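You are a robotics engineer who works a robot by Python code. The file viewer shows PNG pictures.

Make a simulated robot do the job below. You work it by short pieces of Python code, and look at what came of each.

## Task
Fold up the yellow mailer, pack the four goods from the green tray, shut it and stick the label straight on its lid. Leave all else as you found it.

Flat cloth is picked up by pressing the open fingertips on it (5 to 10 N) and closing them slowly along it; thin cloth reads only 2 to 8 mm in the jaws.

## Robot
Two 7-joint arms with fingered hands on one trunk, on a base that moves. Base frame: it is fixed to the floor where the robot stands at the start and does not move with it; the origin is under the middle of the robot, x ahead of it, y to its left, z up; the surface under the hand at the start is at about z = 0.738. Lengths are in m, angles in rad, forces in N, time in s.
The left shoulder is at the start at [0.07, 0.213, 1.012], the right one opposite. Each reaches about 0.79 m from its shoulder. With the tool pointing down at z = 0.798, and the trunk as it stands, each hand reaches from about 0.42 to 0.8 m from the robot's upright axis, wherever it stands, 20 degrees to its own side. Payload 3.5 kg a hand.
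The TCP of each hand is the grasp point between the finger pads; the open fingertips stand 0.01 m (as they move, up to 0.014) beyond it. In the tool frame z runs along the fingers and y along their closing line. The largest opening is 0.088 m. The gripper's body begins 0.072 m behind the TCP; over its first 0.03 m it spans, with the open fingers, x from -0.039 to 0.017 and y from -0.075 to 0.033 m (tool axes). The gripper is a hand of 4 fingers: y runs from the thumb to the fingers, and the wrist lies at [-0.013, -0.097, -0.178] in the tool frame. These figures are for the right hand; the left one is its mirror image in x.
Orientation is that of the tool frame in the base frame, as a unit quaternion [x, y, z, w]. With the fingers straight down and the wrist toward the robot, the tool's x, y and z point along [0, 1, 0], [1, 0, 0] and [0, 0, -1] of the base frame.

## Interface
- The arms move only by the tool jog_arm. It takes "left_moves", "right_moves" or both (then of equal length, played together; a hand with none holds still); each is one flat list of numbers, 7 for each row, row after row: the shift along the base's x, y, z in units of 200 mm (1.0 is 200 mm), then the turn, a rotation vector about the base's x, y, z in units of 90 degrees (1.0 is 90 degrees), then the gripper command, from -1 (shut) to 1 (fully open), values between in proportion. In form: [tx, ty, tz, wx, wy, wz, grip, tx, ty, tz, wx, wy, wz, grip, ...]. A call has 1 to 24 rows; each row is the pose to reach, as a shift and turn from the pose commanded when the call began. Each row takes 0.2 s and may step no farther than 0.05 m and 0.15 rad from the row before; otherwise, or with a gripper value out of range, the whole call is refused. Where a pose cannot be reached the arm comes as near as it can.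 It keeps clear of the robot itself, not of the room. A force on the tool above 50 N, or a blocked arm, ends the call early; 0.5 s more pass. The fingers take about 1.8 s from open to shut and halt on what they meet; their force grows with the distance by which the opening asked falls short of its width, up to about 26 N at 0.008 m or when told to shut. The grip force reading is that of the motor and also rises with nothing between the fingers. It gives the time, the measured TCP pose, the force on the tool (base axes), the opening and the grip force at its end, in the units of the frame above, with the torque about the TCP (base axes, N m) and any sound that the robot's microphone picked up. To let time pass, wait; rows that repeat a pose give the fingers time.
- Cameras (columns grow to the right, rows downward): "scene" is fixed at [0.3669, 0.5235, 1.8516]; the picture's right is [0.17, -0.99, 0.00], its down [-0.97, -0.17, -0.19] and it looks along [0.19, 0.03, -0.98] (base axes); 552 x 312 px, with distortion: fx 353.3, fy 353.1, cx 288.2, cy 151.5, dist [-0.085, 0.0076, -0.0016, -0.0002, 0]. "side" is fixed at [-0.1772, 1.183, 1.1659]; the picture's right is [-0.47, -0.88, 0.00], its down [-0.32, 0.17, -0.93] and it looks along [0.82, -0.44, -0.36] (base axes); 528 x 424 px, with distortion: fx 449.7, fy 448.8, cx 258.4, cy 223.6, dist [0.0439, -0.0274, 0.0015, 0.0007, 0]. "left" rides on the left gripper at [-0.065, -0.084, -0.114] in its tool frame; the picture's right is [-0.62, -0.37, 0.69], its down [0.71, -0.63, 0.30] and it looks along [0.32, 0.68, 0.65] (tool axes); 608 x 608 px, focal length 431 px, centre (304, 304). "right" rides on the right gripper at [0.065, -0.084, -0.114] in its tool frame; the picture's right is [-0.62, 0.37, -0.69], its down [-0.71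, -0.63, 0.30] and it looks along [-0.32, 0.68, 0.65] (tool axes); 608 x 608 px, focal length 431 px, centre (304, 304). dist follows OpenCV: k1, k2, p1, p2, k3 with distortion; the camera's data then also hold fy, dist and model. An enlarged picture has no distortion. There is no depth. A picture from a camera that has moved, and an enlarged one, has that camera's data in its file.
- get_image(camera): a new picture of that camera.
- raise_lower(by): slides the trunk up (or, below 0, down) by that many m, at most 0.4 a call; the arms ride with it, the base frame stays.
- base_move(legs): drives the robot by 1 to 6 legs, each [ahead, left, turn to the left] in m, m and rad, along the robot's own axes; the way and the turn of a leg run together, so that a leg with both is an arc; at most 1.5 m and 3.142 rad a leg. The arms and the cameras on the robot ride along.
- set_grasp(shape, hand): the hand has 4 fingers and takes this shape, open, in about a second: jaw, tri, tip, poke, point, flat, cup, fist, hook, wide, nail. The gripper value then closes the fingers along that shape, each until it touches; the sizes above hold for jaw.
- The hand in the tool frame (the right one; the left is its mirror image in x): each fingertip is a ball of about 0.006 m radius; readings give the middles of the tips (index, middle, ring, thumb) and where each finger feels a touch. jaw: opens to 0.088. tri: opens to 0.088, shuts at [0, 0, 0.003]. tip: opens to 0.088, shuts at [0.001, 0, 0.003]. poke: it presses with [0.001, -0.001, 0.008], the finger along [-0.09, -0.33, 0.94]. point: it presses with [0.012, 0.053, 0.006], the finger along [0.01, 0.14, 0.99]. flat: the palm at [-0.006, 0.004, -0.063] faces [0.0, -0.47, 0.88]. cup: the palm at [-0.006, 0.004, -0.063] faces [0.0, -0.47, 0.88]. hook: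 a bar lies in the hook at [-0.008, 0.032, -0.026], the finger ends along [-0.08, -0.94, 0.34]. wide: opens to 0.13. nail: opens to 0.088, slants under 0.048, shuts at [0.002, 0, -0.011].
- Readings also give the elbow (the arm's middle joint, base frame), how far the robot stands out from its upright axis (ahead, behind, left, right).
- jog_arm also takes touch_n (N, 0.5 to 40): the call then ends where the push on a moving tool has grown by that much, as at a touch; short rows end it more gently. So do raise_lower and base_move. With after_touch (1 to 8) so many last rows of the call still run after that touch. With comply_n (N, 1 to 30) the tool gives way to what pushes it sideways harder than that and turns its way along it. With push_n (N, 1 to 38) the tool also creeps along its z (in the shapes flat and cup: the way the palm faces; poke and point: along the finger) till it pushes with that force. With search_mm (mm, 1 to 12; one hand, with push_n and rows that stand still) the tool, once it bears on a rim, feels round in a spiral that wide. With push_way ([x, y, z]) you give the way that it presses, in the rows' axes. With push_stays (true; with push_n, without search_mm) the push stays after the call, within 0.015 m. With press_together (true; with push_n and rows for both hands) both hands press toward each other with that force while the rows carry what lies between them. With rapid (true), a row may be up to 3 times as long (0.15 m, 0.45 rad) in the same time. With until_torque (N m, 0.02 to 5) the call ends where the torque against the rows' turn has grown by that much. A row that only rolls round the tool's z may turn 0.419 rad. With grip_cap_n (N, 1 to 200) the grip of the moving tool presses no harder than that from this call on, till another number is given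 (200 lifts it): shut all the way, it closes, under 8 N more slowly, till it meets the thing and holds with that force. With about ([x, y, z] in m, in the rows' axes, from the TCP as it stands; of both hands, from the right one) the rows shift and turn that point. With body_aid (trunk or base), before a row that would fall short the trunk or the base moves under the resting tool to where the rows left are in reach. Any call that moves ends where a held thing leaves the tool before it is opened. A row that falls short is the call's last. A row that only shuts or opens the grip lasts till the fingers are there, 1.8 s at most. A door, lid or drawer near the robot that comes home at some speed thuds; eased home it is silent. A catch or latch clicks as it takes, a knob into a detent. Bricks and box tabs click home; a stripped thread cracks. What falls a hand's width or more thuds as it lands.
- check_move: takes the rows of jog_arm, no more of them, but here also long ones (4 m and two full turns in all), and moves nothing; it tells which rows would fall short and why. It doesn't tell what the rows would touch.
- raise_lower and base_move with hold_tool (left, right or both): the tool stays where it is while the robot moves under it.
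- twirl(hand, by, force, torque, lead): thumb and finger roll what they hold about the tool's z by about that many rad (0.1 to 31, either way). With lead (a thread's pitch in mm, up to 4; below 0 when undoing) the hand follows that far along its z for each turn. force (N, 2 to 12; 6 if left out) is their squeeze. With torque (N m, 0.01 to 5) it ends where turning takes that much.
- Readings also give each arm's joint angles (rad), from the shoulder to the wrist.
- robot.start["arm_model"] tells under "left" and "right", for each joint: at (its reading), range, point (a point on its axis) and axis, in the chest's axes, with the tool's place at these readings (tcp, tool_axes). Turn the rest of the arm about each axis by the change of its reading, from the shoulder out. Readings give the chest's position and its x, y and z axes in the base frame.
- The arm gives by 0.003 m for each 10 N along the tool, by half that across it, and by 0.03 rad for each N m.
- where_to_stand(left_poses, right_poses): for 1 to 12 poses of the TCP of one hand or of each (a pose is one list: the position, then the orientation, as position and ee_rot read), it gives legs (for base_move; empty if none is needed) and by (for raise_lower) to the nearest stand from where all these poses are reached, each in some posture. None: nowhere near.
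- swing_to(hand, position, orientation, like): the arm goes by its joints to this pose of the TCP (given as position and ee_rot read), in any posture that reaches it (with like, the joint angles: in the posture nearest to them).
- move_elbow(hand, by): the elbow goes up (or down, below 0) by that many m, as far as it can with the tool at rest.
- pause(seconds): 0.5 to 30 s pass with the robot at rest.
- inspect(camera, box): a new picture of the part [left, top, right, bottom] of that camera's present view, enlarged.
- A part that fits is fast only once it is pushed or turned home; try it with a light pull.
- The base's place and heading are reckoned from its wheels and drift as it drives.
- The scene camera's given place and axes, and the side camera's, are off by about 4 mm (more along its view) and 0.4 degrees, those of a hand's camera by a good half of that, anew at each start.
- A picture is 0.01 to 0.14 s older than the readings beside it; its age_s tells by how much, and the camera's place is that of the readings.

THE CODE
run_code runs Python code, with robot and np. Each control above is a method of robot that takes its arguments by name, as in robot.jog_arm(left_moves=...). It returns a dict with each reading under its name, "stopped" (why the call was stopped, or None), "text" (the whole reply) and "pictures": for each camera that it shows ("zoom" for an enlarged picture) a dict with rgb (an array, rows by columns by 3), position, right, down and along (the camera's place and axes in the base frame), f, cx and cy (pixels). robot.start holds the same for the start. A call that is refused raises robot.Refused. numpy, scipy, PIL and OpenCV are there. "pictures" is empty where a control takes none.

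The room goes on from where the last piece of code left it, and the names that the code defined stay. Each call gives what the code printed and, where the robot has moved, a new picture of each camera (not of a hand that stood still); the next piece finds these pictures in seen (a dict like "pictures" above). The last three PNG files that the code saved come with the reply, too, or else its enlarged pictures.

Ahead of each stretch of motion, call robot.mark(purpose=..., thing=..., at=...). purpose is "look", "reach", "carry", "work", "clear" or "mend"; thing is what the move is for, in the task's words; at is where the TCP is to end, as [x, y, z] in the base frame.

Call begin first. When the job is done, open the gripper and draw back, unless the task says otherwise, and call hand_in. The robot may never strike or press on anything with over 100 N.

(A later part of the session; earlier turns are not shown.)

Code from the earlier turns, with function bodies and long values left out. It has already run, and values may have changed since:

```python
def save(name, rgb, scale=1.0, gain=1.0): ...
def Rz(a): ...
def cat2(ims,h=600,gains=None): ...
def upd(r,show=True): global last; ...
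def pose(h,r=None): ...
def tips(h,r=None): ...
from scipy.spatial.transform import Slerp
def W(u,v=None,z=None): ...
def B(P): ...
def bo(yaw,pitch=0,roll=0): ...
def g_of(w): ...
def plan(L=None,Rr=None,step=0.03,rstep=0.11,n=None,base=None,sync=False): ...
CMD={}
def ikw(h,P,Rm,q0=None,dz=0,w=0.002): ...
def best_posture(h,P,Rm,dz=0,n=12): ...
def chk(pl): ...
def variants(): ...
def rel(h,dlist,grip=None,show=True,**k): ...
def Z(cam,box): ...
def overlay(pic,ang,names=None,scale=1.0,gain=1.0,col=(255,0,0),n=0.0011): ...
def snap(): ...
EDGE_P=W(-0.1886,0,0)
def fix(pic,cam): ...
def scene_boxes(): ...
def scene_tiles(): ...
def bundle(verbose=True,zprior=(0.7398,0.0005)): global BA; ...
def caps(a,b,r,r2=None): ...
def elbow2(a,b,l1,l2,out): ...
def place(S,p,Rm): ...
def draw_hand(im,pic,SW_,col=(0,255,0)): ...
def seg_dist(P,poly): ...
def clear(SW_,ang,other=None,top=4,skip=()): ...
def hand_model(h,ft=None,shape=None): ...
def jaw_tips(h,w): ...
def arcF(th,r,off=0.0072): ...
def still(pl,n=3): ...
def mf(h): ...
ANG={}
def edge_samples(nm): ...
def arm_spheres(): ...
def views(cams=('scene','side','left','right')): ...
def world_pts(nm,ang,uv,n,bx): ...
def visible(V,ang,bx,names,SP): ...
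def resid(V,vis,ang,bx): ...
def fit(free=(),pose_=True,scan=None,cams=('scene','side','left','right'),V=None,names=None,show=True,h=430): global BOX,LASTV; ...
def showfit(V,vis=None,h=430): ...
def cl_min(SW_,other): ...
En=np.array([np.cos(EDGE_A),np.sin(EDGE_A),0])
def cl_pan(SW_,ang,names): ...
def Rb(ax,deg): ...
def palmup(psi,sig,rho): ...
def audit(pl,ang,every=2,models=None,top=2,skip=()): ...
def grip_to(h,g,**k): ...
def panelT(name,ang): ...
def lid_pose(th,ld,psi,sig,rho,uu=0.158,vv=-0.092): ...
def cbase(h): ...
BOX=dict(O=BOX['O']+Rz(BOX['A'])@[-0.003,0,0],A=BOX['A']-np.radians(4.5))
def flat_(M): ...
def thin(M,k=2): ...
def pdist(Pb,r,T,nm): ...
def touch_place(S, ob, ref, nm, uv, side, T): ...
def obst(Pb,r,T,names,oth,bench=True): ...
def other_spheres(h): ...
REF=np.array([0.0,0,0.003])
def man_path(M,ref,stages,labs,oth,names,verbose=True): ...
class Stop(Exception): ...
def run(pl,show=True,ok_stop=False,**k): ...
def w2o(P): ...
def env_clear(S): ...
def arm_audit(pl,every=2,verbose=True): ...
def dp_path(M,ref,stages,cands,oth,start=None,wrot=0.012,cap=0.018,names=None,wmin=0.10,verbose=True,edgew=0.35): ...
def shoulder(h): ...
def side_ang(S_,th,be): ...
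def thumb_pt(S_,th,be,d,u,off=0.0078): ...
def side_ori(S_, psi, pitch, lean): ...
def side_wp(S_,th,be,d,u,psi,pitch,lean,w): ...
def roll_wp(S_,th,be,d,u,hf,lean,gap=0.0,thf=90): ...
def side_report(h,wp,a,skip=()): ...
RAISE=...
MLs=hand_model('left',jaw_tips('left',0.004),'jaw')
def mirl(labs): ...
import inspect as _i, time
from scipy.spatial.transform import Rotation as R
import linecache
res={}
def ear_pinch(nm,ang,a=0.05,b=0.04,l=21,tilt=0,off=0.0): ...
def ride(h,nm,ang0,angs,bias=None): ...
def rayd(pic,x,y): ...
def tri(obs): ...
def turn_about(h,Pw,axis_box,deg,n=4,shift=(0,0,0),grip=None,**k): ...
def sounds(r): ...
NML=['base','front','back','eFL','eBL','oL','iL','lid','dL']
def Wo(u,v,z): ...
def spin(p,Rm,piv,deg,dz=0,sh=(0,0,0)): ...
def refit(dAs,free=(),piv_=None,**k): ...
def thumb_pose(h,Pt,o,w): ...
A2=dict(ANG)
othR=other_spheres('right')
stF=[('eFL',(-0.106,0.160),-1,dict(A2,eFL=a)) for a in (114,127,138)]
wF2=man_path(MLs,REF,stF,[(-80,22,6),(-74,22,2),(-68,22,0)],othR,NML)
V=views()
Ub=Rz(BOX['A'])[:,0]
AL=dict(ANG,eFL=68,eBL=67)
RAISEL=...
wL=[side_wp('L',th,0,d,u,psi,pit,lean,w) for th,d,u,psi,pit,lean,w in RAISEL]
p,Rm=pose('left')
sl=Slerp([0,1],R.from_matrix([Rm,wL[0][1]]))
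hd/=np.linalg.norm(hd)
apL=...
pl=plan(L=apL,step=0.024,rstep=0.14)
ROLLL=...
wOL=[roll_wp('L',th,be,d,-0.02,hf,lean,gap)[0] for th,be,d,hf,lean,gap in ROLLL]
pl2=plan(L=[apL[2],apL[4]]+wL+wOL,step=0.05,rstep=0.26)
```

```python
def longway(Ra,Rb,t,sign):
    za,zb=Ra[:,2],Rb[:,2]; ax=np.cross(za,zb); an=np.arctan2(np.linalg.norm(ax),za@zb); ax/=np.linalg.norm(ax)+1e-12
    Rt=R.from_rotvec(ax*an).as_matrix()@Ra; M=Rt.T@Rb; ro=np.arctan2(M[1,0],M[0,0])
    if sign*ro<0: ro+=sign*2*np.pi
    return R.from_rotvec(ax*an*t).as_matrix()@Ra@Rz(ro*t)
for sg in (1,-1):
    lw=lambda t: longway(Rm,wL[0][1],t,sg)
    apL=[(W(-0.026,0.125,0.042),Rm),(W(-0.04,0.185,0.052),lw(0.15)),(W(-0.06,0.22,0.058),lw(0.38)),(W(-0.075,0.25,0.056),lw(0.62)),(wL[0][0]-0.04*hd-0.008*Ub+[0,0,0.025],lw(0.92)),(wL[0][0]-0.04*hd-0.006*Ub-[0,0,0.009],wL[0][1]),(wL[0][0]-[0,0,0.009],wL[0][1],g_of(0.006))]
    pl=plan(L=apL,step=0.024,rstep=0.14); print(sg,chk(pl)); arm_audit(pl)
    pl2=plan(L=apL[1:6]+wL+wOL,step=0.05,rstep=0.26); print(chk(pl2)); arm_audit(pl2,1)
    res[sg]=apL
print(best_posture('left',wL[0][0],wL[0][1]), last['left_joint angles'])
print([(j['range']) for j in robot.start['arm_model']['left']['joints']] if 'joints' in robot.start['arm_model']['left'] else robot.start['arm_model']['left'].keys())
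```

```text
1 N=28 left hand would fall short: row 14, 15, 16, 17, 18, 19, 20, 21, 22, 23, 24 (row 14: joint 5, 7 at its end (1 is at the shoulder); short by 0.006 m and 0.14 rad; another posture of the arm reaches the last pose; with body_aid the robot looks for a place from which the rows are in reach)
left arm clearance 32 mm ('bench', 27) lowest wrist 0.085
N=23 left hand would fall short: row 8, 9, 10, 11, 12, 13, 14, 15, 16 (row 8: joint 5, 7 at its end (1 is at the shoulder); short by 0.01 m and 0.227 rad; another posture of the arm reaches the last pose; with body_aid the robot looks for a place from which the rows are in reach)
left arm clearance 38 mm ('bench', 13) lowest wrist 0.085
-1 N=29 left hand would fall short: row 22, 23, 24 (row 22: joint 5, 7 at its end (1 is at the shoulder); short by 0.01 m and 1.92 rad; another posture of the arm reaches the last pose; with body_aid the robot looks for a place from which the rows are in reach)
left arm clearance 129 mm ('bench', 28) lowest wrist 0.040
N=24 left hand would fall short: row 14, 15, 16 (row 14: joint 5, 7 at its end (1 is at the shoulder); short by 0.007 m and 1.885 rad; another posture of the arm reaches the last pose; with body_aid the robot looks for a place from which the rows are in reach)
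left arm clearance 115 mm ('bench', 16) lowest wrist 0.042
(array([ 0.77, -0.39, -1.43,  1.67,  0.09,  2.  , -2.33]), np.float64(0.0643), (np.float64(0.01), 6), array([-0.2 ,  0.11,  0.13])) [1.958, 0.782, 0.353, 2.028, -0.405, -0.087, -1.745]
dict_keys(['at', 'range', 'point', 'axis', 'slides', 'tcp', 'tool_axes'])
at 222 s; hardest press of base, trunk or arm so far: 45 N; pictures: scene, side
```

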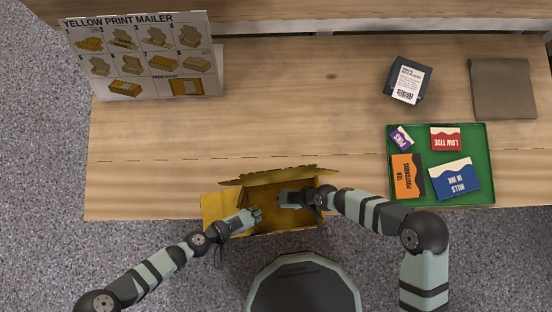

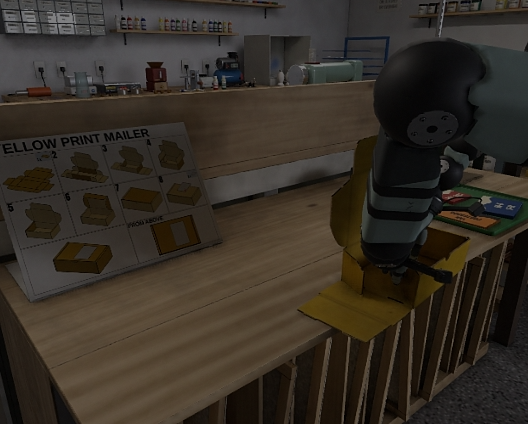

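```python
am=robot.start['arm_model']; print(am['left']['range'],am['right']['range'])
print('robot',B(np.r_[last['robot x, y, heading'][:2],0.7375]),np.degrees(last['robot x, y, heading'][2]-BOX['A']),B(shoulder('left')))
q=np.array(last['left_joint angles'])
for w in res[1]+wL[1:]+wOL[::2]:
    q,e1,e2=ikw('left',w[0],w[1],q); print(q.round(2),round(e1,4),round(e2,3))
```

```text
[[-1.15192, 2.96706], [-0.40143, 2.56563], [-2.56563, 2.56563], [0.03491, 2.51327], [-1.46608, 1.46608], [-2.00713, 2.00713], [-3.00197, 3.00197]] [[-1.15192, 2.96706], [-0.40143, 2.56563], [-2.56563, 2.56563], [0.03491, 2.51327], [-1.46608, 1.46608], [-2.00713, 2.00713], [-3.00197, 3.00197]]
robot [-0.4649 -0.0163  0.    ] -0.5731356409502941 [-0.3935  0.1966  0.3346]
[ 2.    0.86  0.29  1.98 -0.4  -0.21 -1.77] 0.0 0.0
[ 1.97  0.95  0.19  1.75 -0.61 -0.75 -2.12] 0.0 0.0
[ 1.9   0.9   0.09  1.55 -0.89 -1.12 -2.66] 0.0 0.0
[ 1.72  0.81 -0.01  1.22 -1.45 -1.2  -2.98] 0.0176 0.136
[ 0.77  0.93  1.69  0.74 -1.45 -1.99 -2.98] 0.0649 0.717
[ 0.72  0.85  1.77  0.61 -1.45 -1.99 -2.98] 0.0813 0.975
[ 0.84  0.7   1.62  0.45 -1.45 -1.99 -2.98] 0.0802 0.957
[ 0.87  0.8   1.66  0.63 -1.45 -1.99 -2.98] 0.08 0.915
[ 0.94  0.84  1.63  0.72 -1.45 -1.99 -2.98] 0.0787 0.873
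[ 1.03  0.83  1.55  0.79 -1.45 -1.99 -2.98] 0.0743 0.823
[ 1.11  0.79  1.5   0.81 -1.45 -1.99 -2.98] 0.07 0.785
[ 1.14  0.74  1.48  0.83 -1.45 -1.99 -2.98] 0.0677 0.765
[ 1.22  0.65  1.37  0.8  -1.45 -1.99 -2.98] 0.067 0.755
[ 1.35  0.53  1.15  0.72 -1.45 -1.99 -2.98] 0.0677 0.732
[ 1.34  0.5   1.16  0.7  -1.45 -1.99 -2.98] 0.0679 0.731
[ 1.51  0.18  0.69  0.49 -1.45 -1.99 -2.98] 0.0759 0.643
[ 1.37 -0.13  0.26  0.05 -1.45 -1.99 -2.98] 0.0969 0.461
[ 1.34 -0.25 -0.07  0.05 -1.45 -1.99 -2.88] 0.0858 0.388
[ 1.3  -0.27 -0.18  0.05 -1.45 -1.99 -2.81] 0.0829 0.362
at 222 s; hardest press of base, trunk or arm so far: 45 N; pictures: none, as the robot has not moved
```

```python
def mkL(RA):
    wL=[side_wp('L',th,0,d,u,psi,pit,lean,w) for th,d,u,psi,pit,lean,w in RA]
    hd=wL[0][1][:,2].copy(); hd[2]=0; hd/=np.linalg.norm(hd); p,Rm=pose('left'); lw=lambda t: longway(Rm,wL[0][1],t,-1)
    ap=[(W(-0.026,0.125,0.044),Rm),(W(-0.04,0.185,0.06),lw(0.15)),(W(-0.06,0.22,0.07),lw(0.38)),(W(-0.085,0.25,0.06),lw(0.62)),(wL[0][0]-0.04*hd-0.008*Ub+[0,0,0.025],lw(0.92)),(wL[0][0]-0.04*hd-0.006*Ub-[0,0,0.009],wL[0][1]),(wL[0][0]-[0,0,0.009],wL[0][1],g_of(0.006))]
    return ap,wL
for psis in ((45,48,54,62,72,82,90,90),(30,34,42,54,68,80,90,90),(15,22,34,50,66,80,90,90)):
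    RA=[(r_[0],r_[1],r_[2],ps)+r_[4:] for r_,ps in zip(RAISEL,psis)]
    ap,wl=mkL(RA); pl=plan(L=ap,step=0.024,rstep=0.14); print(psis,chk(pl))
    pl2=plan(L=ap[1:6]+wl+wOL,step=0.05,rstep=0.26); print(chk(pl2)); arm_audit(pl2,1)
    q=np.array(last['left_joint angles'])
    for w in ap+wl[1:]+wOL[::4]:
        q,e1,e2=ikw('left',w[0],w[1],q); print('   ',q.round(2),round(e1,4),round(e2,3))
```

```text
(45, 48, 54, 62, 72, 82, 90, 90) N=30 left hand would fall short: row 22, 23, 24 (row 22: joint 5, 7 at its end (1 is at the shoulder); short by 0.005 m and 1.92 rad; another posture of the arm reaches the last pose; with body_aid the robot looks for a place from which the rows are in reach)
N=25 left hand would fall short: row 13, 14, 15, 16, 17 (row 13: joint 5, 7 at its end (1 is at the shoulder); short by 0.013 m and 1.955 rad; another posture of the arm reaches the last pose; with body_aid the robot looks for a place from which the rows are in reach)
left arm clearance 122 mm ('bench', 18) lowest wrist 0.045
    [ 2.01  0.86  0.29  1.98 -0.4  -0.21 -1.77] 0.0 0.0
    [ 2.09  1.25  0.14  2.15 -0.51 -0.04 -1.7 ] 0.0 0.0
    [ 1.77  1.41  0.18  2.32 -0.94  0.28 -1.39] 0.0 0.0
    [ 1.74  1.54  0.14  2.4  -0.91  0.44 -0.67] 0.0 0.0
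    [ 1.75  1.65  0.31  2.12 -0.33 -0.04  0.63] 0.0 0.0
    [ 1.35  1.35  0.43  1.87 -0.71 -0.25  1.03] 0.0 0.0
    [ 1.34  1.24  0.49  1.86 -0.7  -0.15  1.09] 0.0 0.0
    [ 1.54  1.38  0.48  1.96 -0.47 -0.21  1.03] 0.0 0.0
    [ 1.7   1.47  0.52  1.99 -0.2  -0.31  1.  ] 0.0 0.0
    [ 1.81  1.44  0.56  1.96 -0.02 -0.42  1.  ] 0.0 0.0
    [ 1.83  1.31  0.59  1.86  0.01 -0.58  1.01] 0.0 0.0
    [ 1.8   1.17  0.63  1.76 -0.   -0.74  1.  ] 0.0 0.0
    [ 1.82  1.04  0.63  1.72  0.05 -0.78  0.99] 0.0 0.0
    [ 1.95  0.98  0.6   1.83  0.18 -0.62  1.02] 0.0 0.0
    [ 1.92  0.97  0.62  1.83  0.16 -0.6   1.04] 0.0 0.0
    [ 2.19  0.33  0.66  2.04  0.71 -0.11  1.55] 0.0 0.0
    [ 2.09 -0.09  0.65  1.89  1.   -0.19  1.8 ] 0.0 0.0
(30, 34, 42, 54, 68, 80, 90, 90) N=31 left hand would fall short: row 20, 21, 22, 23, 24 (row 20: joint 7 at its end (1 is at the shoulder); short by 0.005 m and 2.304 rad; another posture of the arm reaches the last pose; with body_aid the robot looks for a place from which the rows are in reach)
N=26 left hand would fall short: row 13, 14, 15, 16, 17, 18 (row 13: joint 7 at its end (1 is at the shoulder); short by 0.007 m and 2.199 rad; another posture of the arm reaches the last pose; with body_aid the robot looks for a place from which the rows are in reach)
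left arm clearance 118 mm ('bench', 19) lowest wrist 0.042
    [ 2.01  0.86  0.29  1.98 -0.4  -0.21 -1.77] 0.0 0.0
    [ 2.08  1.26  0.14  2.19 -0.52  0.05 -1.75] 0.0 0.0
    [ 1.47  1.26  0.33  2.37 -1.3   0.42 -1.61] 0.0 0.0
    [ 0.73  1.31  1.    2.46 -1.45  0.61 -1.07] 0.0001 0.001
    [ 0.79  1.49  1.01  2.25 -0.77  0.3   0.56] 0.0 0.0
    [ 0.74  1.39  1.01  2.03 -0.8   0.04  0.92] 0.0 0.0
    [ 0.81  1.31  1.06  2.   -0.71  0.13  0.98] 0.0 0.0
    [ 0.9   1.44  1.1   2.1  -0.54  0.07  0.98] 0.0 0.0
    [ 1.    1.52  1.18  2.12 -0.29 -0.05  1.  ] 0.0 0.0
    [ 1.12  1.53  1.27  2.06 -0.01 -0.25  1.01] 0.0 0.0
    [ 1.23  1.43  1.32  1.91  0.22 -0.49  0.94] 0.0 0.0
    [ 1.32  1.3   1.32  1.77  0.36 -0.68  0.85] 0.0 0.0
    [ 1.42  1.16  1.28  1.7   0.52 -0.74  0.76] 0.0 0.0
    [ 1.52  1.12  1.28  1.8   0.65 -0.56  0.82] 0.0 0.0
    [ 1.5   1.11  1.29  1.81  0.62 -0.55  0.84] 0.0 0.0
    [1.85 0.56 1.16 1.99 1.21 0.02 1.41] 0.0 0.0
    [ 1.84  0.13  1.01  1.83  1.45 -0.    1.67] 0.0 0.0
(15, 22, 34, 50, 66, 80, 90, 90) N=33 left hand would fall short: row 20, 21, 22, 23, 24 (row 20: joint 7 at its end (1 is at the shoulder); short by 0.003 m and 1.972 rad; another posture of the arm reaches the last pose; with body_aid the robot looks for a place from which the rows are in reach)
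N=28 left hand would fall short: row 12, 13, 14, 15, 16, 17, 18 (row 12: joint 7 at its end (1 is at the shoulder); short by 0.004 m and 1.972 rad; another posture of the arm reaches the last pose; with body_aid the robot looks for a place from which the rows are in reach)
left arm clearance 121 mm ('bench', 21) lowest wrist 0.042
    [ 2.01  0.86  0.29  1.98 -0.4  -0.21 -1.77] 0.0 0.0
    [ 2.08  1.26  0.14  2.23 -0.54  0.14 -1.79] 0.0 0.0
    [ 0.94  1.24  0.86  2.42 -1.45  0.51 -1.92] 0.0001 0.001
    [-0.28  0.93  2.19  2.49 -1.45  0.62 -1.62] 0.0005 0.002
    [-0.32  1.24  2.13  2.35 -0.95  0.54  0.24] 0.0001 0.001
    [-0.3   1.22  2.12  2.15 -0.8   0.27  0.7 ] 0.0 0.0
    [-0.17  1.16  2.16  2.1  -0.64  0.35  0.76] 0.0 0.0
    [-0.14  1.33  2.18  2.19 -0.54  0.29  0.85] 0.0 0.0
    [-0.07  1.49  2.23  2.19 -0.33  0.12  0.97] 0.0 0.0
    [ 0.06  1.53  2.34  2.1  -0.01 -0.17  1.01] 0.0 0.0
    [ 0.32  1.39  2.37  1.93  0.42 -0.43  0.87] 0.0 0.0
    [ 0.61  1.23  2.27  1.74  0.79 -0.6   0.66] 0.0 0.0
    [ 0.84  1.09  2.16  1.62  1.04 -0.61  0.51] 0.0 0.0
    [ 0.92  1.06  2.15  1.73  1.11 -0.43  0.64] 0.0 0.0
    [ 0.91  1.04  2.15  1.75  1.1  -0.42  0.65] 0.0 0.0
    [1.63 0.61 1.47 1.96 1.45 0.11 1.36] 0.0 0.0
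    [ 1.84  0.13  1.01  1.83  1.45 -0.    1.67] 0.0 0.0
at 222 s; hardest press of base, trunk or arm so far: 45 N; pictures: scene, side
```

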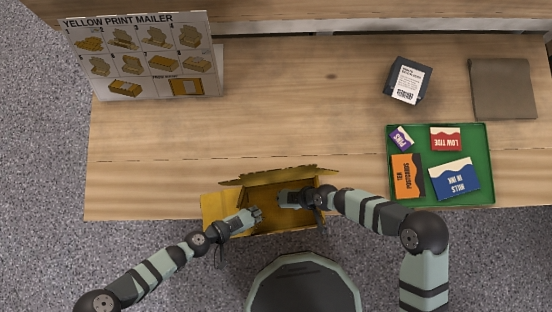

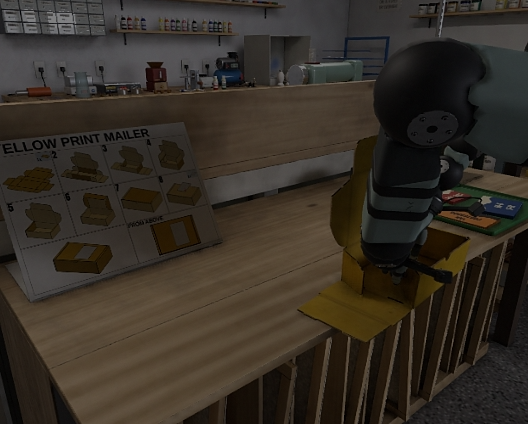

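```python
def rows_of(pl,i0=0,i1=None):
    out={}
    for h,d in pl.items():
        p0,R0_=(d['p0'],d['R0']) if i0==0 else (d['P'][i0-1],d['R'][i0-1]); rows=[]; prev=np.zeros(3)
        for p,Rm,g in list(zip(d['P'],d['R'],d['G']))[i0:i1]:
            rv=R.from_matrix(Rm@R0_.T).as_rotvec(); n_=np.linalg.norm(rv)
            if n_>1e-6:
                alt=rv*(1-2*np.pi/n_)
                if np.linalg.norm(alt-prev)<np.linalg.norm(rv-prev): rv=alt
            prev=rv; rows+=list((p-p0)/0.2)+list(rv/(np.pi/2))+[float(np.clip(g,-1,1))]
        out[h+'_moves']=[round(float(x),5) for x in rows]
    return out
RAISEL=[(0,0.048,-0.055,58,-100,0,0.006),(12,0.048,-0.054,60,-100,0,0.006),(24,0.048,-0.05,65,-99,0,0.006),(36,0.048,-0.04,73,-98,0,0.012),(48,0.048,-0.028,81,-98,0,0.028),(60,0.048,-0.022,87,-99,0,0.046),(74,0.048,-0.02,90,-96,0,0.068),(87,0.048,-0.02,90,-87,0,0.078)]
apL,wL=mkL(RAISEL); pl=plan(L=apL,step=0.024,rstep=0.14); print(chk(pl)); audit(pl,AL,2,top=3); arm_audit(pl)
pl2=plan(L=apL[1:6]+wL+wOL,step=0.05,rstep=0.26); print(chk(pl2))
```

```text
N=29 every row is in reach
0 l: thumb/eFL -7 ring/eFL 18 middle/eFL 19
2 l: index/eFL -7 middle/eFL -2 ring/eFL 8
4 l: index/eFL 29 middle/eFL 35 thumb/oL 44
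6 l: thumb/iL 48 thumb/rL 48 index/eFL 49
8 l: ring/iL 49 thumb/iL 52 thumb/rL 54
10 l: ring/iL 48 middle/iL 56 thumb/iL 57
12 l: ring/iL 41 middle/iL 51 thumb/iL 56
14 l: ring/iL 35 middle/iL 46 thumb/iL 56
16 l: ring/iL 32 middle/iL 41 index/iL 53
18 l: ring/iL 24 middle/iL 28 index/iL 38
20 l: middle/iL 18 ring/iL 21 index/iL 24
22 l: middle/iL 15 index/iL 15 ring/iL 24
24 l: index/iL 13 middle/iL 16 thumb/iL 20
26 l: thumb/iL 19 index/iL 29 middle/iL 31
28 l: thumb/iL 4 index/iL 27 middle/iL 27
left arm clearance 139 mm ('bench', 28) lowest wrist 0.040
N=24 every row is in reach
at 222 s; hardest press of base, trunk or arm so far: 45 N; pictures: scene, side
```

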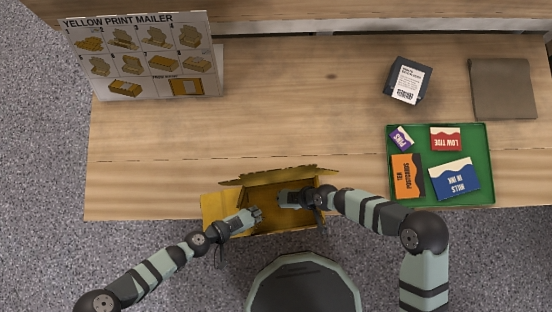

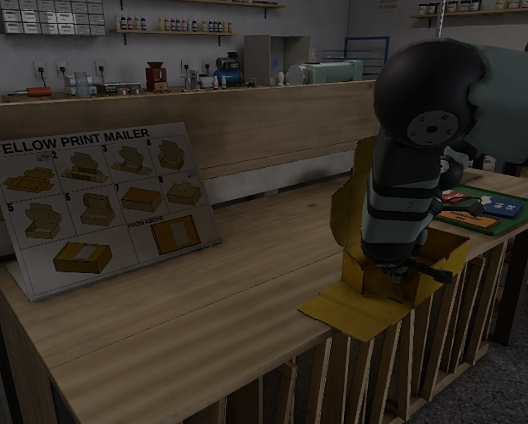

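```python
robot.mark(purpose="reach",thing="yellow mailer's left side flap",at=apL[-1][0].round(3).tolist())
run(plan(L=apL[:4],step=0.024,rstep=0.14))
ANG.update(eFL=68); V=views(); fit(['front','back','eBL','eFL'],scan={'eFL':np.arange(50,90,3.)},V=V,h=330)
```

```text
t 226.6 stopped: None ["left joints allow a turn about the tool's z of: [2.269, -3.316]", 'hardest press of base, trunk or arm so far: 45 N', 'stops so far: 1']
  left tcp [-0.0852  0.2505  0.0595] idx [-0.075   0.2514  0.0602] thb [-0.0905  0.2427  0.0611] F [-0.6  0.2 -0.7] w 0.0038 g 0.1 q [ 1.85  1.89  0.44  2.35 -0.22  0.23 -0.54] {}
  right tcp [ 0.003  -0.0169  0.0132] F [-0.7 -0.2 22.5]
box [0.4025 0.5423] 19.11 moved [ 0.5 -0.1] 0.08 {'front': 86.2, 'eFL': 66.8, 'eFR': 90.5, 'back': 90.0, 'lid': -0.0, 'dR': 15.7, 'eBR': 90.5, 'eBL': 67.1, 'tuck': 0.9, 'oR': 90.0, 'rR': 90.0, 'iR': 89.5} med 0.69 n 662
at 227 s; hardest press of base, trunk or arm so far: 45 N; pictures: scene, left, side, fit.png
```

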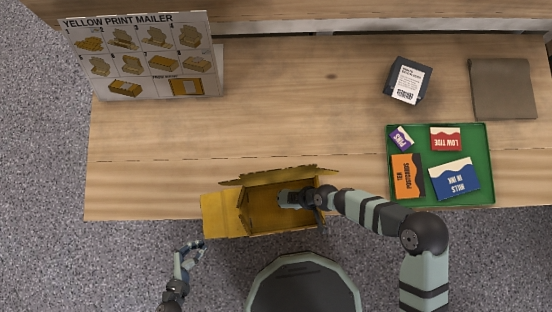

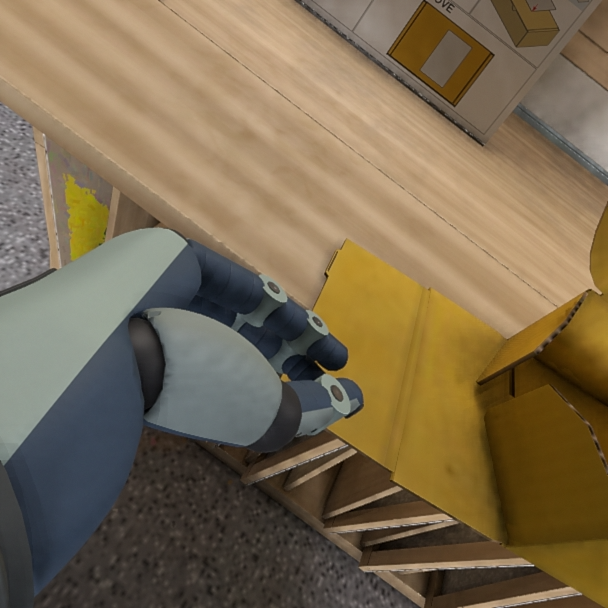

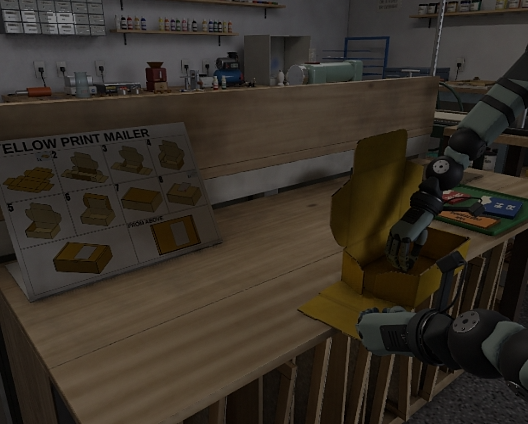

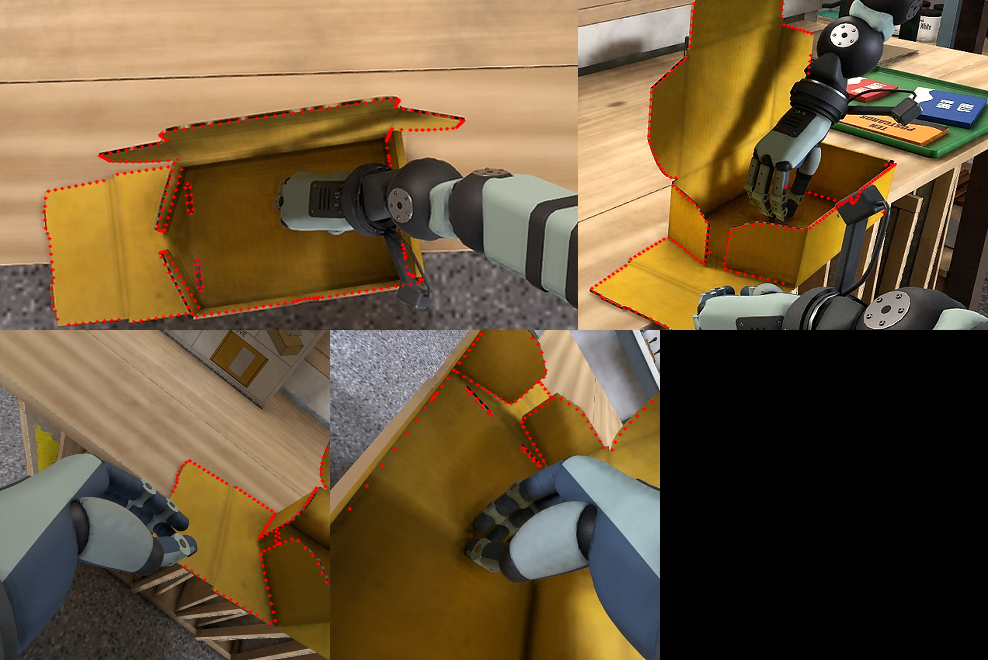

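```python
Ub=Rz(BOX['A'])[:,0]; Vb=Rz(BOX['A'])[:,1]
_apL,wL=apL,[side_wp('L',th,0,d,u,psi,pit,lean,w) for th,d,u,psi,pit,lean,w in RAISEL]
TB=W(-0.010,0.059,0.0023+0.0073); oB=bo(90,8,0)
hB=thumb_pose('right',TB,oB,0.088); p,Rm=pose('right')
hop=[(p+[0,0,0.015],Rm,g_of(0.014)),(W(-0.004,0.02,0.06),bo(83,3,0),g_of(0.05)),(hB[0]-0.02*Vb+[0,0,0.068],oB,g_of(0.088)),(hB[0]+0.004*Vb+[0,0,0.055],oB),(hB[0]+0.001*Vb+[0,0,0.010],oB)]
pl=plan(L=apL[4:6],Rr=hop,step=0.02,rstep=0.13,base={'right':cbase('right')}); print(chk(pl)); audit(pl,ANG,1,top=2); arm_audit(pl)
```

```text
N=12 every row is in reach
0 l: ring/iL 28 middle/iL 33 || r: index/base 9 thumb/base 9
1 l: ring/iL 24 middle/iL 28 || r: index/base 24 thumb/base 24
2 l: ring/iL 22 middle/iL 23 || r: wrist/lid 29 palm/lid 34
3 l: middle/iL 19 ring/iL 22 || r: wrist/lid 30 palm/lid 37
4 l: middle/iL 17 index/iL 22 || r: wrist/lid 30 wrist/tuck 36
5 l: middle/iL 16 index/iL 18 || r: wrist/lid 30 ring/eBL 33
6 l: index/iL 15 middle/iL 15 || r: ring/eBL 23 index/eFL 23
7 l: index/iL 13 middle/iL 15 || r: index/eFL 23 ring/eBL 28
8 l: index/iL 13 middle/iL 16 || r: index/eFL 23 middle/eFL 26
9 l: index/iL 14 thumb/iL 17 || r: index/eFL 20 middle/eFL 23
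10 l: thumb/iL 15 index/iL 20 || r: index/eFL 15 ring/eBL 15
11 l: thumb/iL 21 index/iL 31 || r: thumb/base 10 index/eFL 12
left arm clearance 169 mm ('bench', 11) lowest wrist 0.040
right arm clearance 149 mm ('bench', 11) lowest wrist 0.191
at 227 s; hardest press of base, trunk or arm so far: 45 N; pictures: scene, side
```

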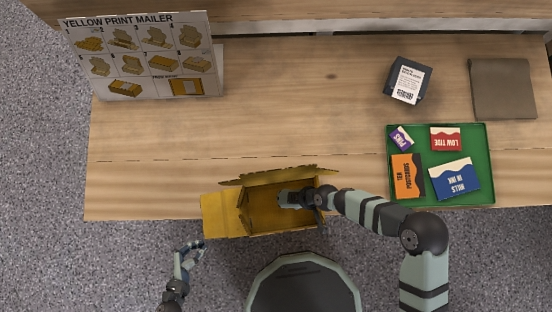

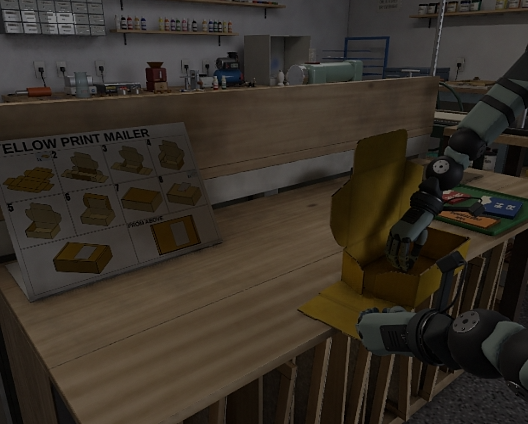

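```python
pl=plan(L=apL[4:6],Rr=hop,step=0.016,rstep=0.11,base={'right':cbase('right')})
robot.mark(purpose="reach",thing="yellow mailer's left ears and left side flap",at=hB[0].round(3).tolist())
r=run(pl,ok_stop=True); print(B(tips('right')).round(4),B(tips('left')).round(4))
V=views(); fit(['front','back','eBL','eFL'],V=V,h=330)
```

```text
t 230.3 stopped: None ["left joints allow a turn about the tool's z of: [2.094, -1.745]", "right joints allow a turn about the tool's z of: [1.92, -1.222]", 'hardest press of base, trunk or arm so far: 45 N', 'stops so far: 1']
  left tcp [-0.0829  0.2731 -0.0235] idx [-0.0759  0.2714 -0.0307] thb [-0.0822  0.2717 -0.0141] F [-0.1  0.7 -0.3] w 0.0038 g 0.0 q [ 1.49  1.3   0.34  1.72 -0.64 -0.52  1.05] {}
  right tcp [-0.0095  0.1052  0.0272] idx [-0.0146  0.1536  0.0314] thb [-0.0087  0.0555  0.0193] F [ 0.1 -0.4  0.7] w 0.088 g 0.1 q [ 1.87 -0.06  0.62  1.49 -0.2  -0.25 -1.31] {}
[[-0.0146  0.1536  0.0314]
 [ 0.001   0.1554  0.0309]
 [ 0.0144  0.1545  0.0333]
 [-0.0087  0.0555  0.0193]] [[-0.0759  0.2714 -0.0307]
 [-0.0882  0.2652 -0.0308]
 [-0.1013  0.26   -0.0306]
 [-0.0822  0.2717 -0.0141]]
box [0.4018 0.5421] 18.97 moved [-0.7  0.1] -0.13 {'front': 86.3, 'eFL': 70.2, 'eFR': 90.5, 'back': 89.9, 'lid': -0.0, 'dR': 15.7, 'eBR': 90.5, 'eBL': 68.5, 'tuck': 0.9, 'oR': 90.0, 'rR': 90.0, 'iR': 89.5} med 0.7 n 523
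at 230 s; hardest press of base, trunk or arm so far: 45 N; pictures: scene, right, left, side, fit.png
```

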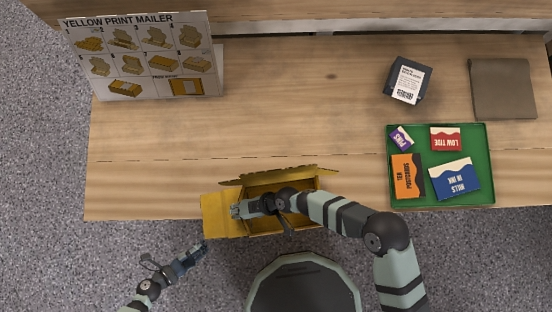

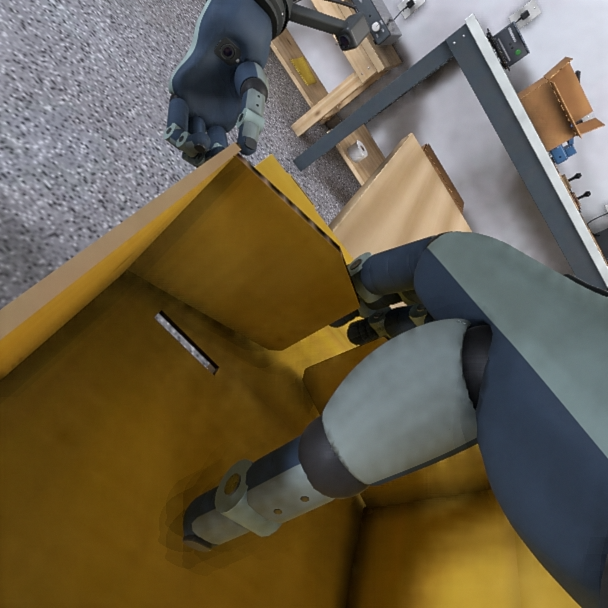

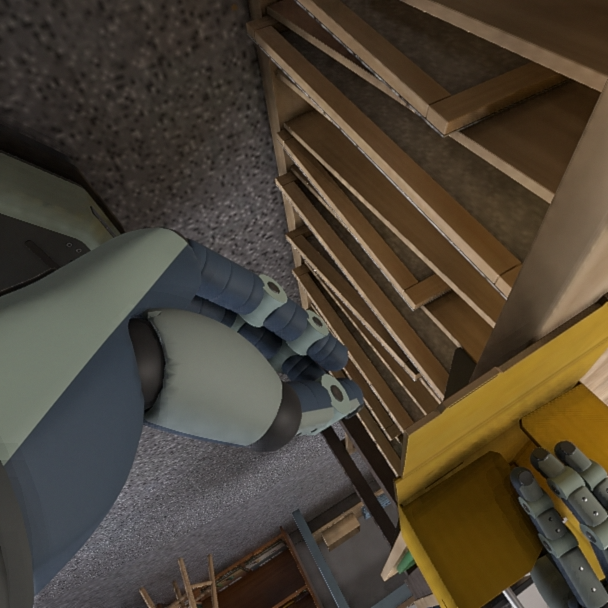

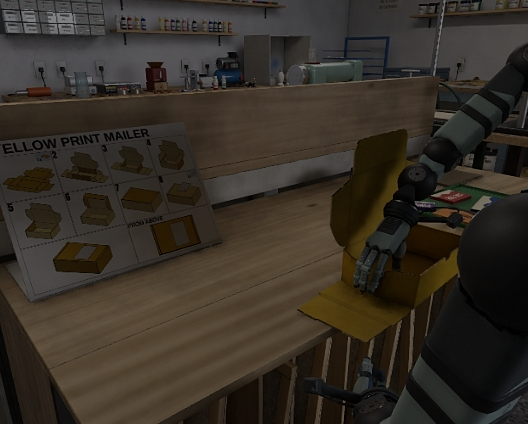

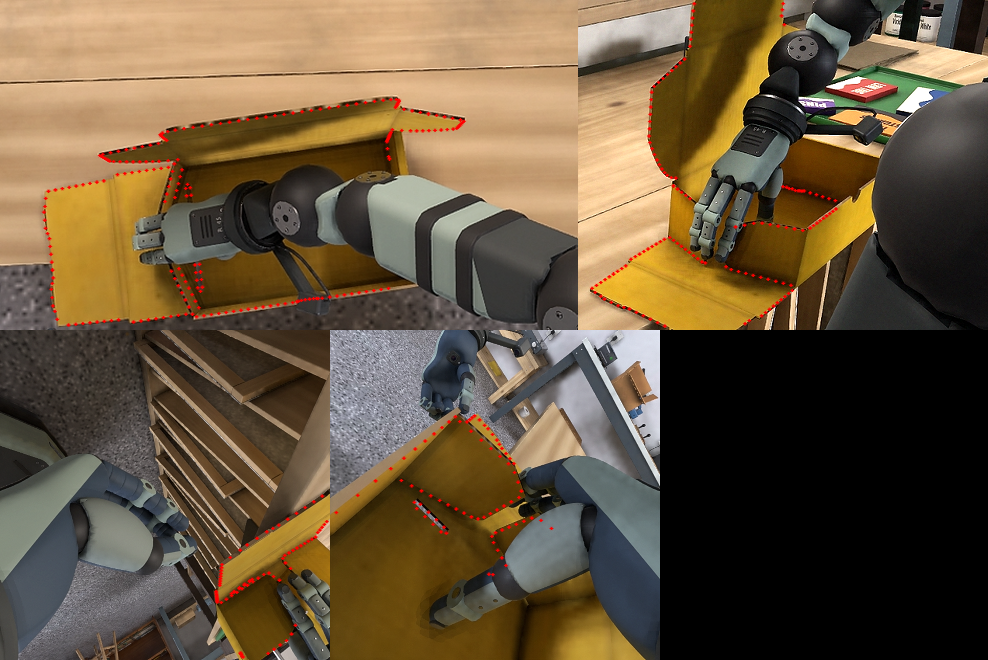

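```python
r=rel('right',[(0,0,-0.005),(0,0,-0.009),(0,0,-0.013),(0,0,-0.017)],touch_n=5)
p,Rm=pose('right'); print(B(tips('right')).round(4))
T0=tips('right')[3].copy(); T0[2]=0.7375+0.0023+0.0073-0.0045
tl=np.array(last['right_fingertips'][3])
def tp_(w): return (T0-Rm@np.array([tl[0],-w/2-0.006,0.001+0.002*(0.088-w)/0.044]),Rm,g_of(w))
wR_=[tp_(0.088),tp_(0.077),tp_(0.066),tp_(0.055),tp_(0.046)]
wl_=[(wL[0][0]-[0,0,0.009],wL[0][1],g_of(0.006))]
robot.mark(purpose="work",thing="yellow mailer: hold both left ears in",at=wR_[-1][0].round(3).tolist())
r=run(still(plan(Rr=wR_,L=wl_,n=10),2),ok_stop=True); print(mf('right'),B(tips('right')).round(4),B(tips('left')).round(4))
ANG.update(eFL=93,eBL=93); V=views(); fit(['front','back','eBL','eFL'],scan={'eFL':np.arange(70,110,3.),'eBL':np.arange(70,110,3.)},V=V,h=330)
```

```text
t 231.8 stopped: stopped in row 4 (right hand): the force on the tool changed by as much as was asked; the commanded pose now lies on the row's line, as far along as the tool got ["right joints allow a turn about the tool's z of: [1.92, -1.222]", 'hardest press of base, trunk or arm so far: 45 N', 'stops so far: 1', "stopped in row 4 (right hand): the force on the tool changed by as much as was asked; the commanded pose now lies on the row's line, as far along as the tool got"]
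  left tcp [-0.0829  0.2729 -0.0235] F [ 0.4 -1.  -0.3]
  right tcp [-0.0108  0.1056  0.0162] idx [-0.016   0.154   0.0203] thb [-0.0099  0.0559  0.0084] F [ 0.4 -0.4  2. ] w 0.0864 g 0.0 q [ 1.84 -0.07  0.61  1.47 -0.2  -0.24 -1.32] {'right_touch': [None, None, None, [0.0006, -0.0513, 0.0062]]}
[[-0.016   0.154   0.0203]
 [-0.0004  0.1558  0.0198]
 [ 0.013   0.1549  0.0222]
 [-0.0099  0.0559  0.0084]]
t 234.7 stopped: None ["left joints allow a turn about the tool's z of: [2.094, -1.92]", "right joints allow a turn about the tool's z of: [2.094, -1.396]", 'hardest press of base, trunk or arm so far: 45 N', 'stops so far: 1']
  left tcp [-0.0571  0.2393 -0.0256] idx [-0.0501  0.2376 -0.0328] thb [-0.0563  0.2378 -0.0162] F [ 0.1 -0.  -1.4] w 0.0053 g 0.0 q [ 1.46  1.2   0.4   1.74 -0.63 -0.39  1.1 ] {}
  right tcp [-0.0089  0.0869  0.0179] idx [-0.013   0.1156  0.0185] thb [-0.0093  0.0565  0.0119] F [-0.1  0.4 10.9] w 0.0468 g 9.3 q [ 1.86 -0.03  0.58  1.51 -0.23 -0.25 -1.34] {'right_touch': [[0.009, 0.0252, -0.0408], None, None, [0.0046, -0.0354, 0.0094]]}
[-0.19  3.4   9.62] [[-0.013   0.1156  0.0185]
 [ 0.0015  0.1151  0.0185]
 [ 0.0152  0.1161  0.0209]
 [-0.0093  0.0565  0.0119]] [[-0.0501  0.2376 -0.0328]
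 [-0.063   0.2303 -0.0343]
 [-0.0766  0.2257 -0.0348]
 [-0.0563  0.2378 -0.0162]]
box [0.4092 0.5315] 19.32 moved [  3.5 -12.4] 0.34 {'front': 86.6, 'eFL': 87.4, 'eFR': 90.5, 'back': 89.8, 'lid': -0.0, 'dR': 15.7, 'eBR': 90.5, 'eBL': 85.0, 'tuck': 0.9, 'oR': 90.0, 'rR': 90.0, 'iR': 89.5} med 0.61 n 476
at 235 s; hardest press of base, trunk or arm so far: 45 N; pictures: scene, right, left, side, fit.png
```

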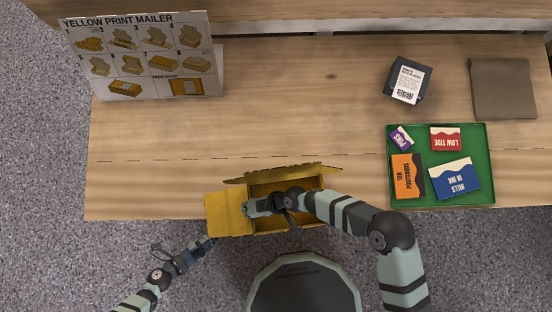

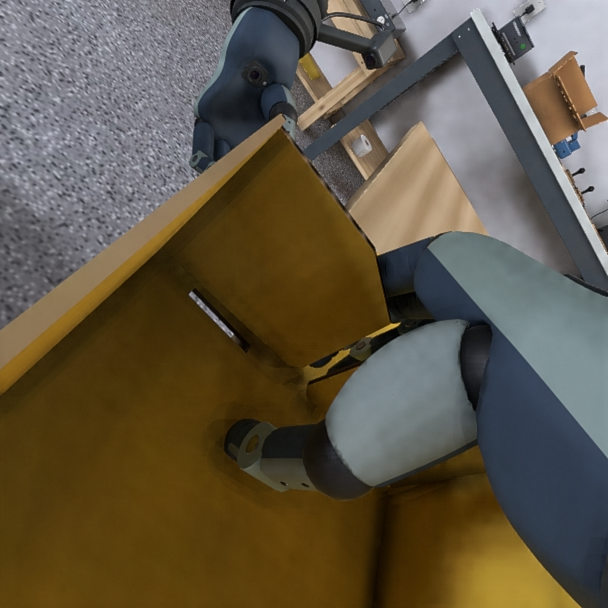

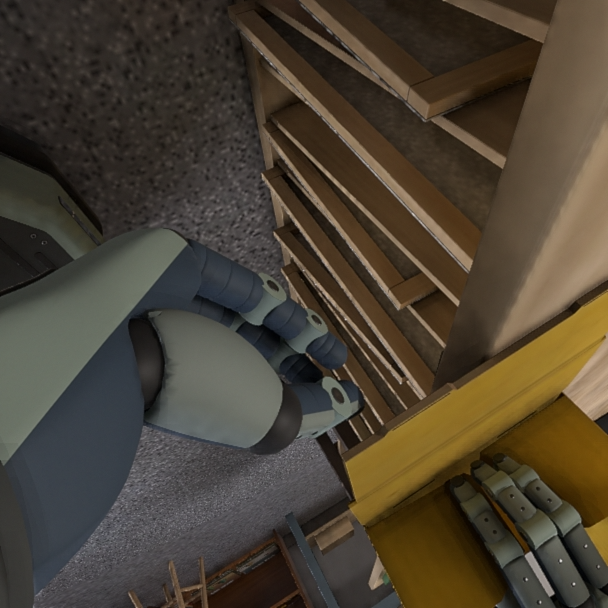

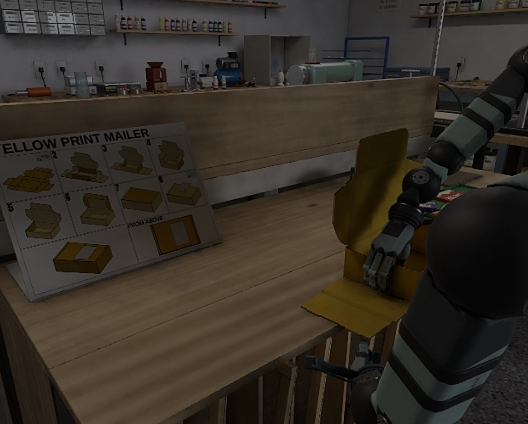

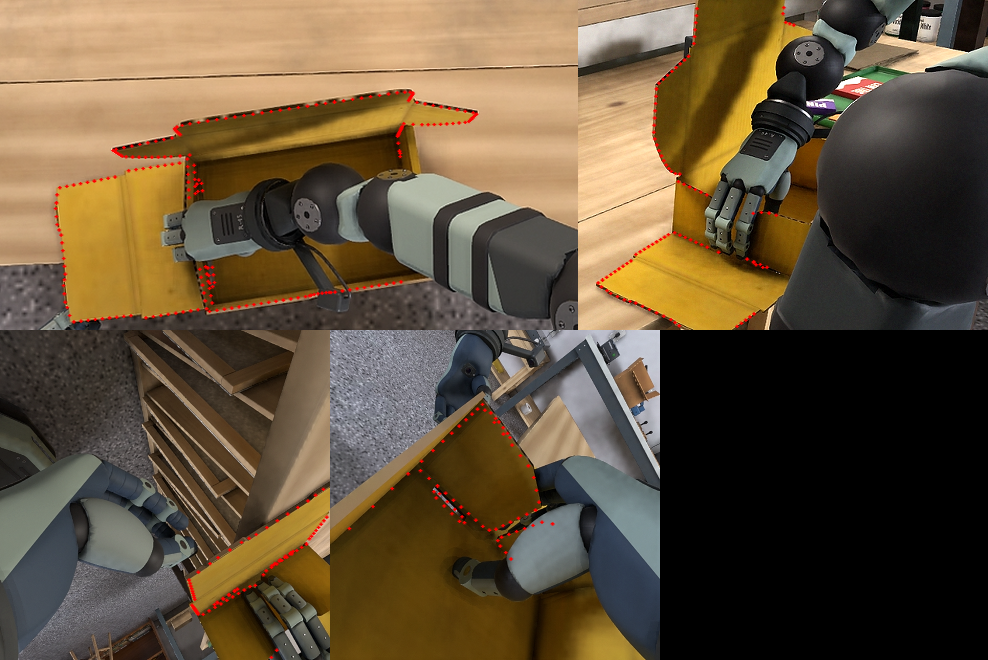

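```python
Ub=Rz(BOX['A'])[:,0]; Vb=Rz(BOX['A'])[:,1]
wL=[side_wp('L',th,0,d,u,psi,pit,lean,w) for th,d,u,psi,pit,lean,w in RAISEL]
pc,Rc=CMD['right']
wR_=[(pc-0.005*Rc[:,1]+[0,0,-0.0005],Rc,g_of(0.036))]
wl_=[(wL[0][0]-[0,0,0.008],wL[0][1],g_of(0.006))]
r=run(still(plan(Rr=wR_,L=wl_,n=4,base={'right':CMD['right']}),2),ok_stop=True); print(mf('right'),B(tips('right')).round(4),B(tips('left')).round(4))
V=views(); fit(['front','back','eBL','eFL'],scan={'eFL':np.arange(80,110,2.),'eBL':np.arange(80,110,2.)},V=V,show=False)
save('a.png',cat2([overlay(Z('left',[330,330,608,608]),ANG,['eFL','eBL','oL','base'],gain=1.5),overlay(Z('right',[140,100,440,400]),ANG,['eFL','eBL','oL','base'],gain=1.8)],600))
```

```text
t 237.2 stopped: None ["left joints allow a turn about the tool's z of: [2.094, -1.92]", "right joints allow a turn about the tool's z of: [2.094, -1.396]", 'hardest press of base, trunk or arm so far: 45 N', 'stops so far: 1']
  left tcp [-0.0546  0.2404 -0.0243] idx [-0.0475  0.2388 -0.0315] thb [-0.0538  0.2389 -0.0149] F [-0.5 -0.7 -0.8] w 0.0053 g 0.1 q [ 1.46  1.18  0.41  1.77 -0.63 -0.35  1.08] {}
  right tcp [-0.014   0.093   0.0142] idx [-0.019   0.1126  0.0141] thb [-0.0142  0.0817  0.013 ] F [-0.2  2.5  6.4] w 0.0271 g 2.0 q [ 1.85 -0.02  0.57  1.52 -0.24 -0.24 -1.36] {'right_touch': [None, None, None, [0.0042, -0.0127, 0.0082]]}
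[0.44 1.03 2.73] [[-0.019   0.1126  0.0141]
 [-0.0048  0.1144  0.0145]
 [ 0.0093  0.1151  0.0164]
 [-0.0142  0.0817  0.013 ]] [[-0.0475  0.2388 -0.0315]
 [-0.0605  0.2316 -0.0332]
 [-0.0741  0.2271 -0.0337]
 [-0.0538  0.2389 -0.0149]]
box [0.41   0.5295] 19.55 moved [ 0.1 -2.2] 0.23 {'front': 86.2, 'eFL': 90.2, 'eFR': 90.5, 'back': 89.8, 'lid': -0.0, 'dR': 15.7, 'eBR': 90.5, 'eBL': 100.6, 'tuck': 0.9, 'oR': 90.0, 'rR': 90.0, 'iR': 89.5} med 0.62 n 466
at 238 s; hardest press of base, trunk or arm so far: 45 N; pictures: scene, right, left, side, a.png
```

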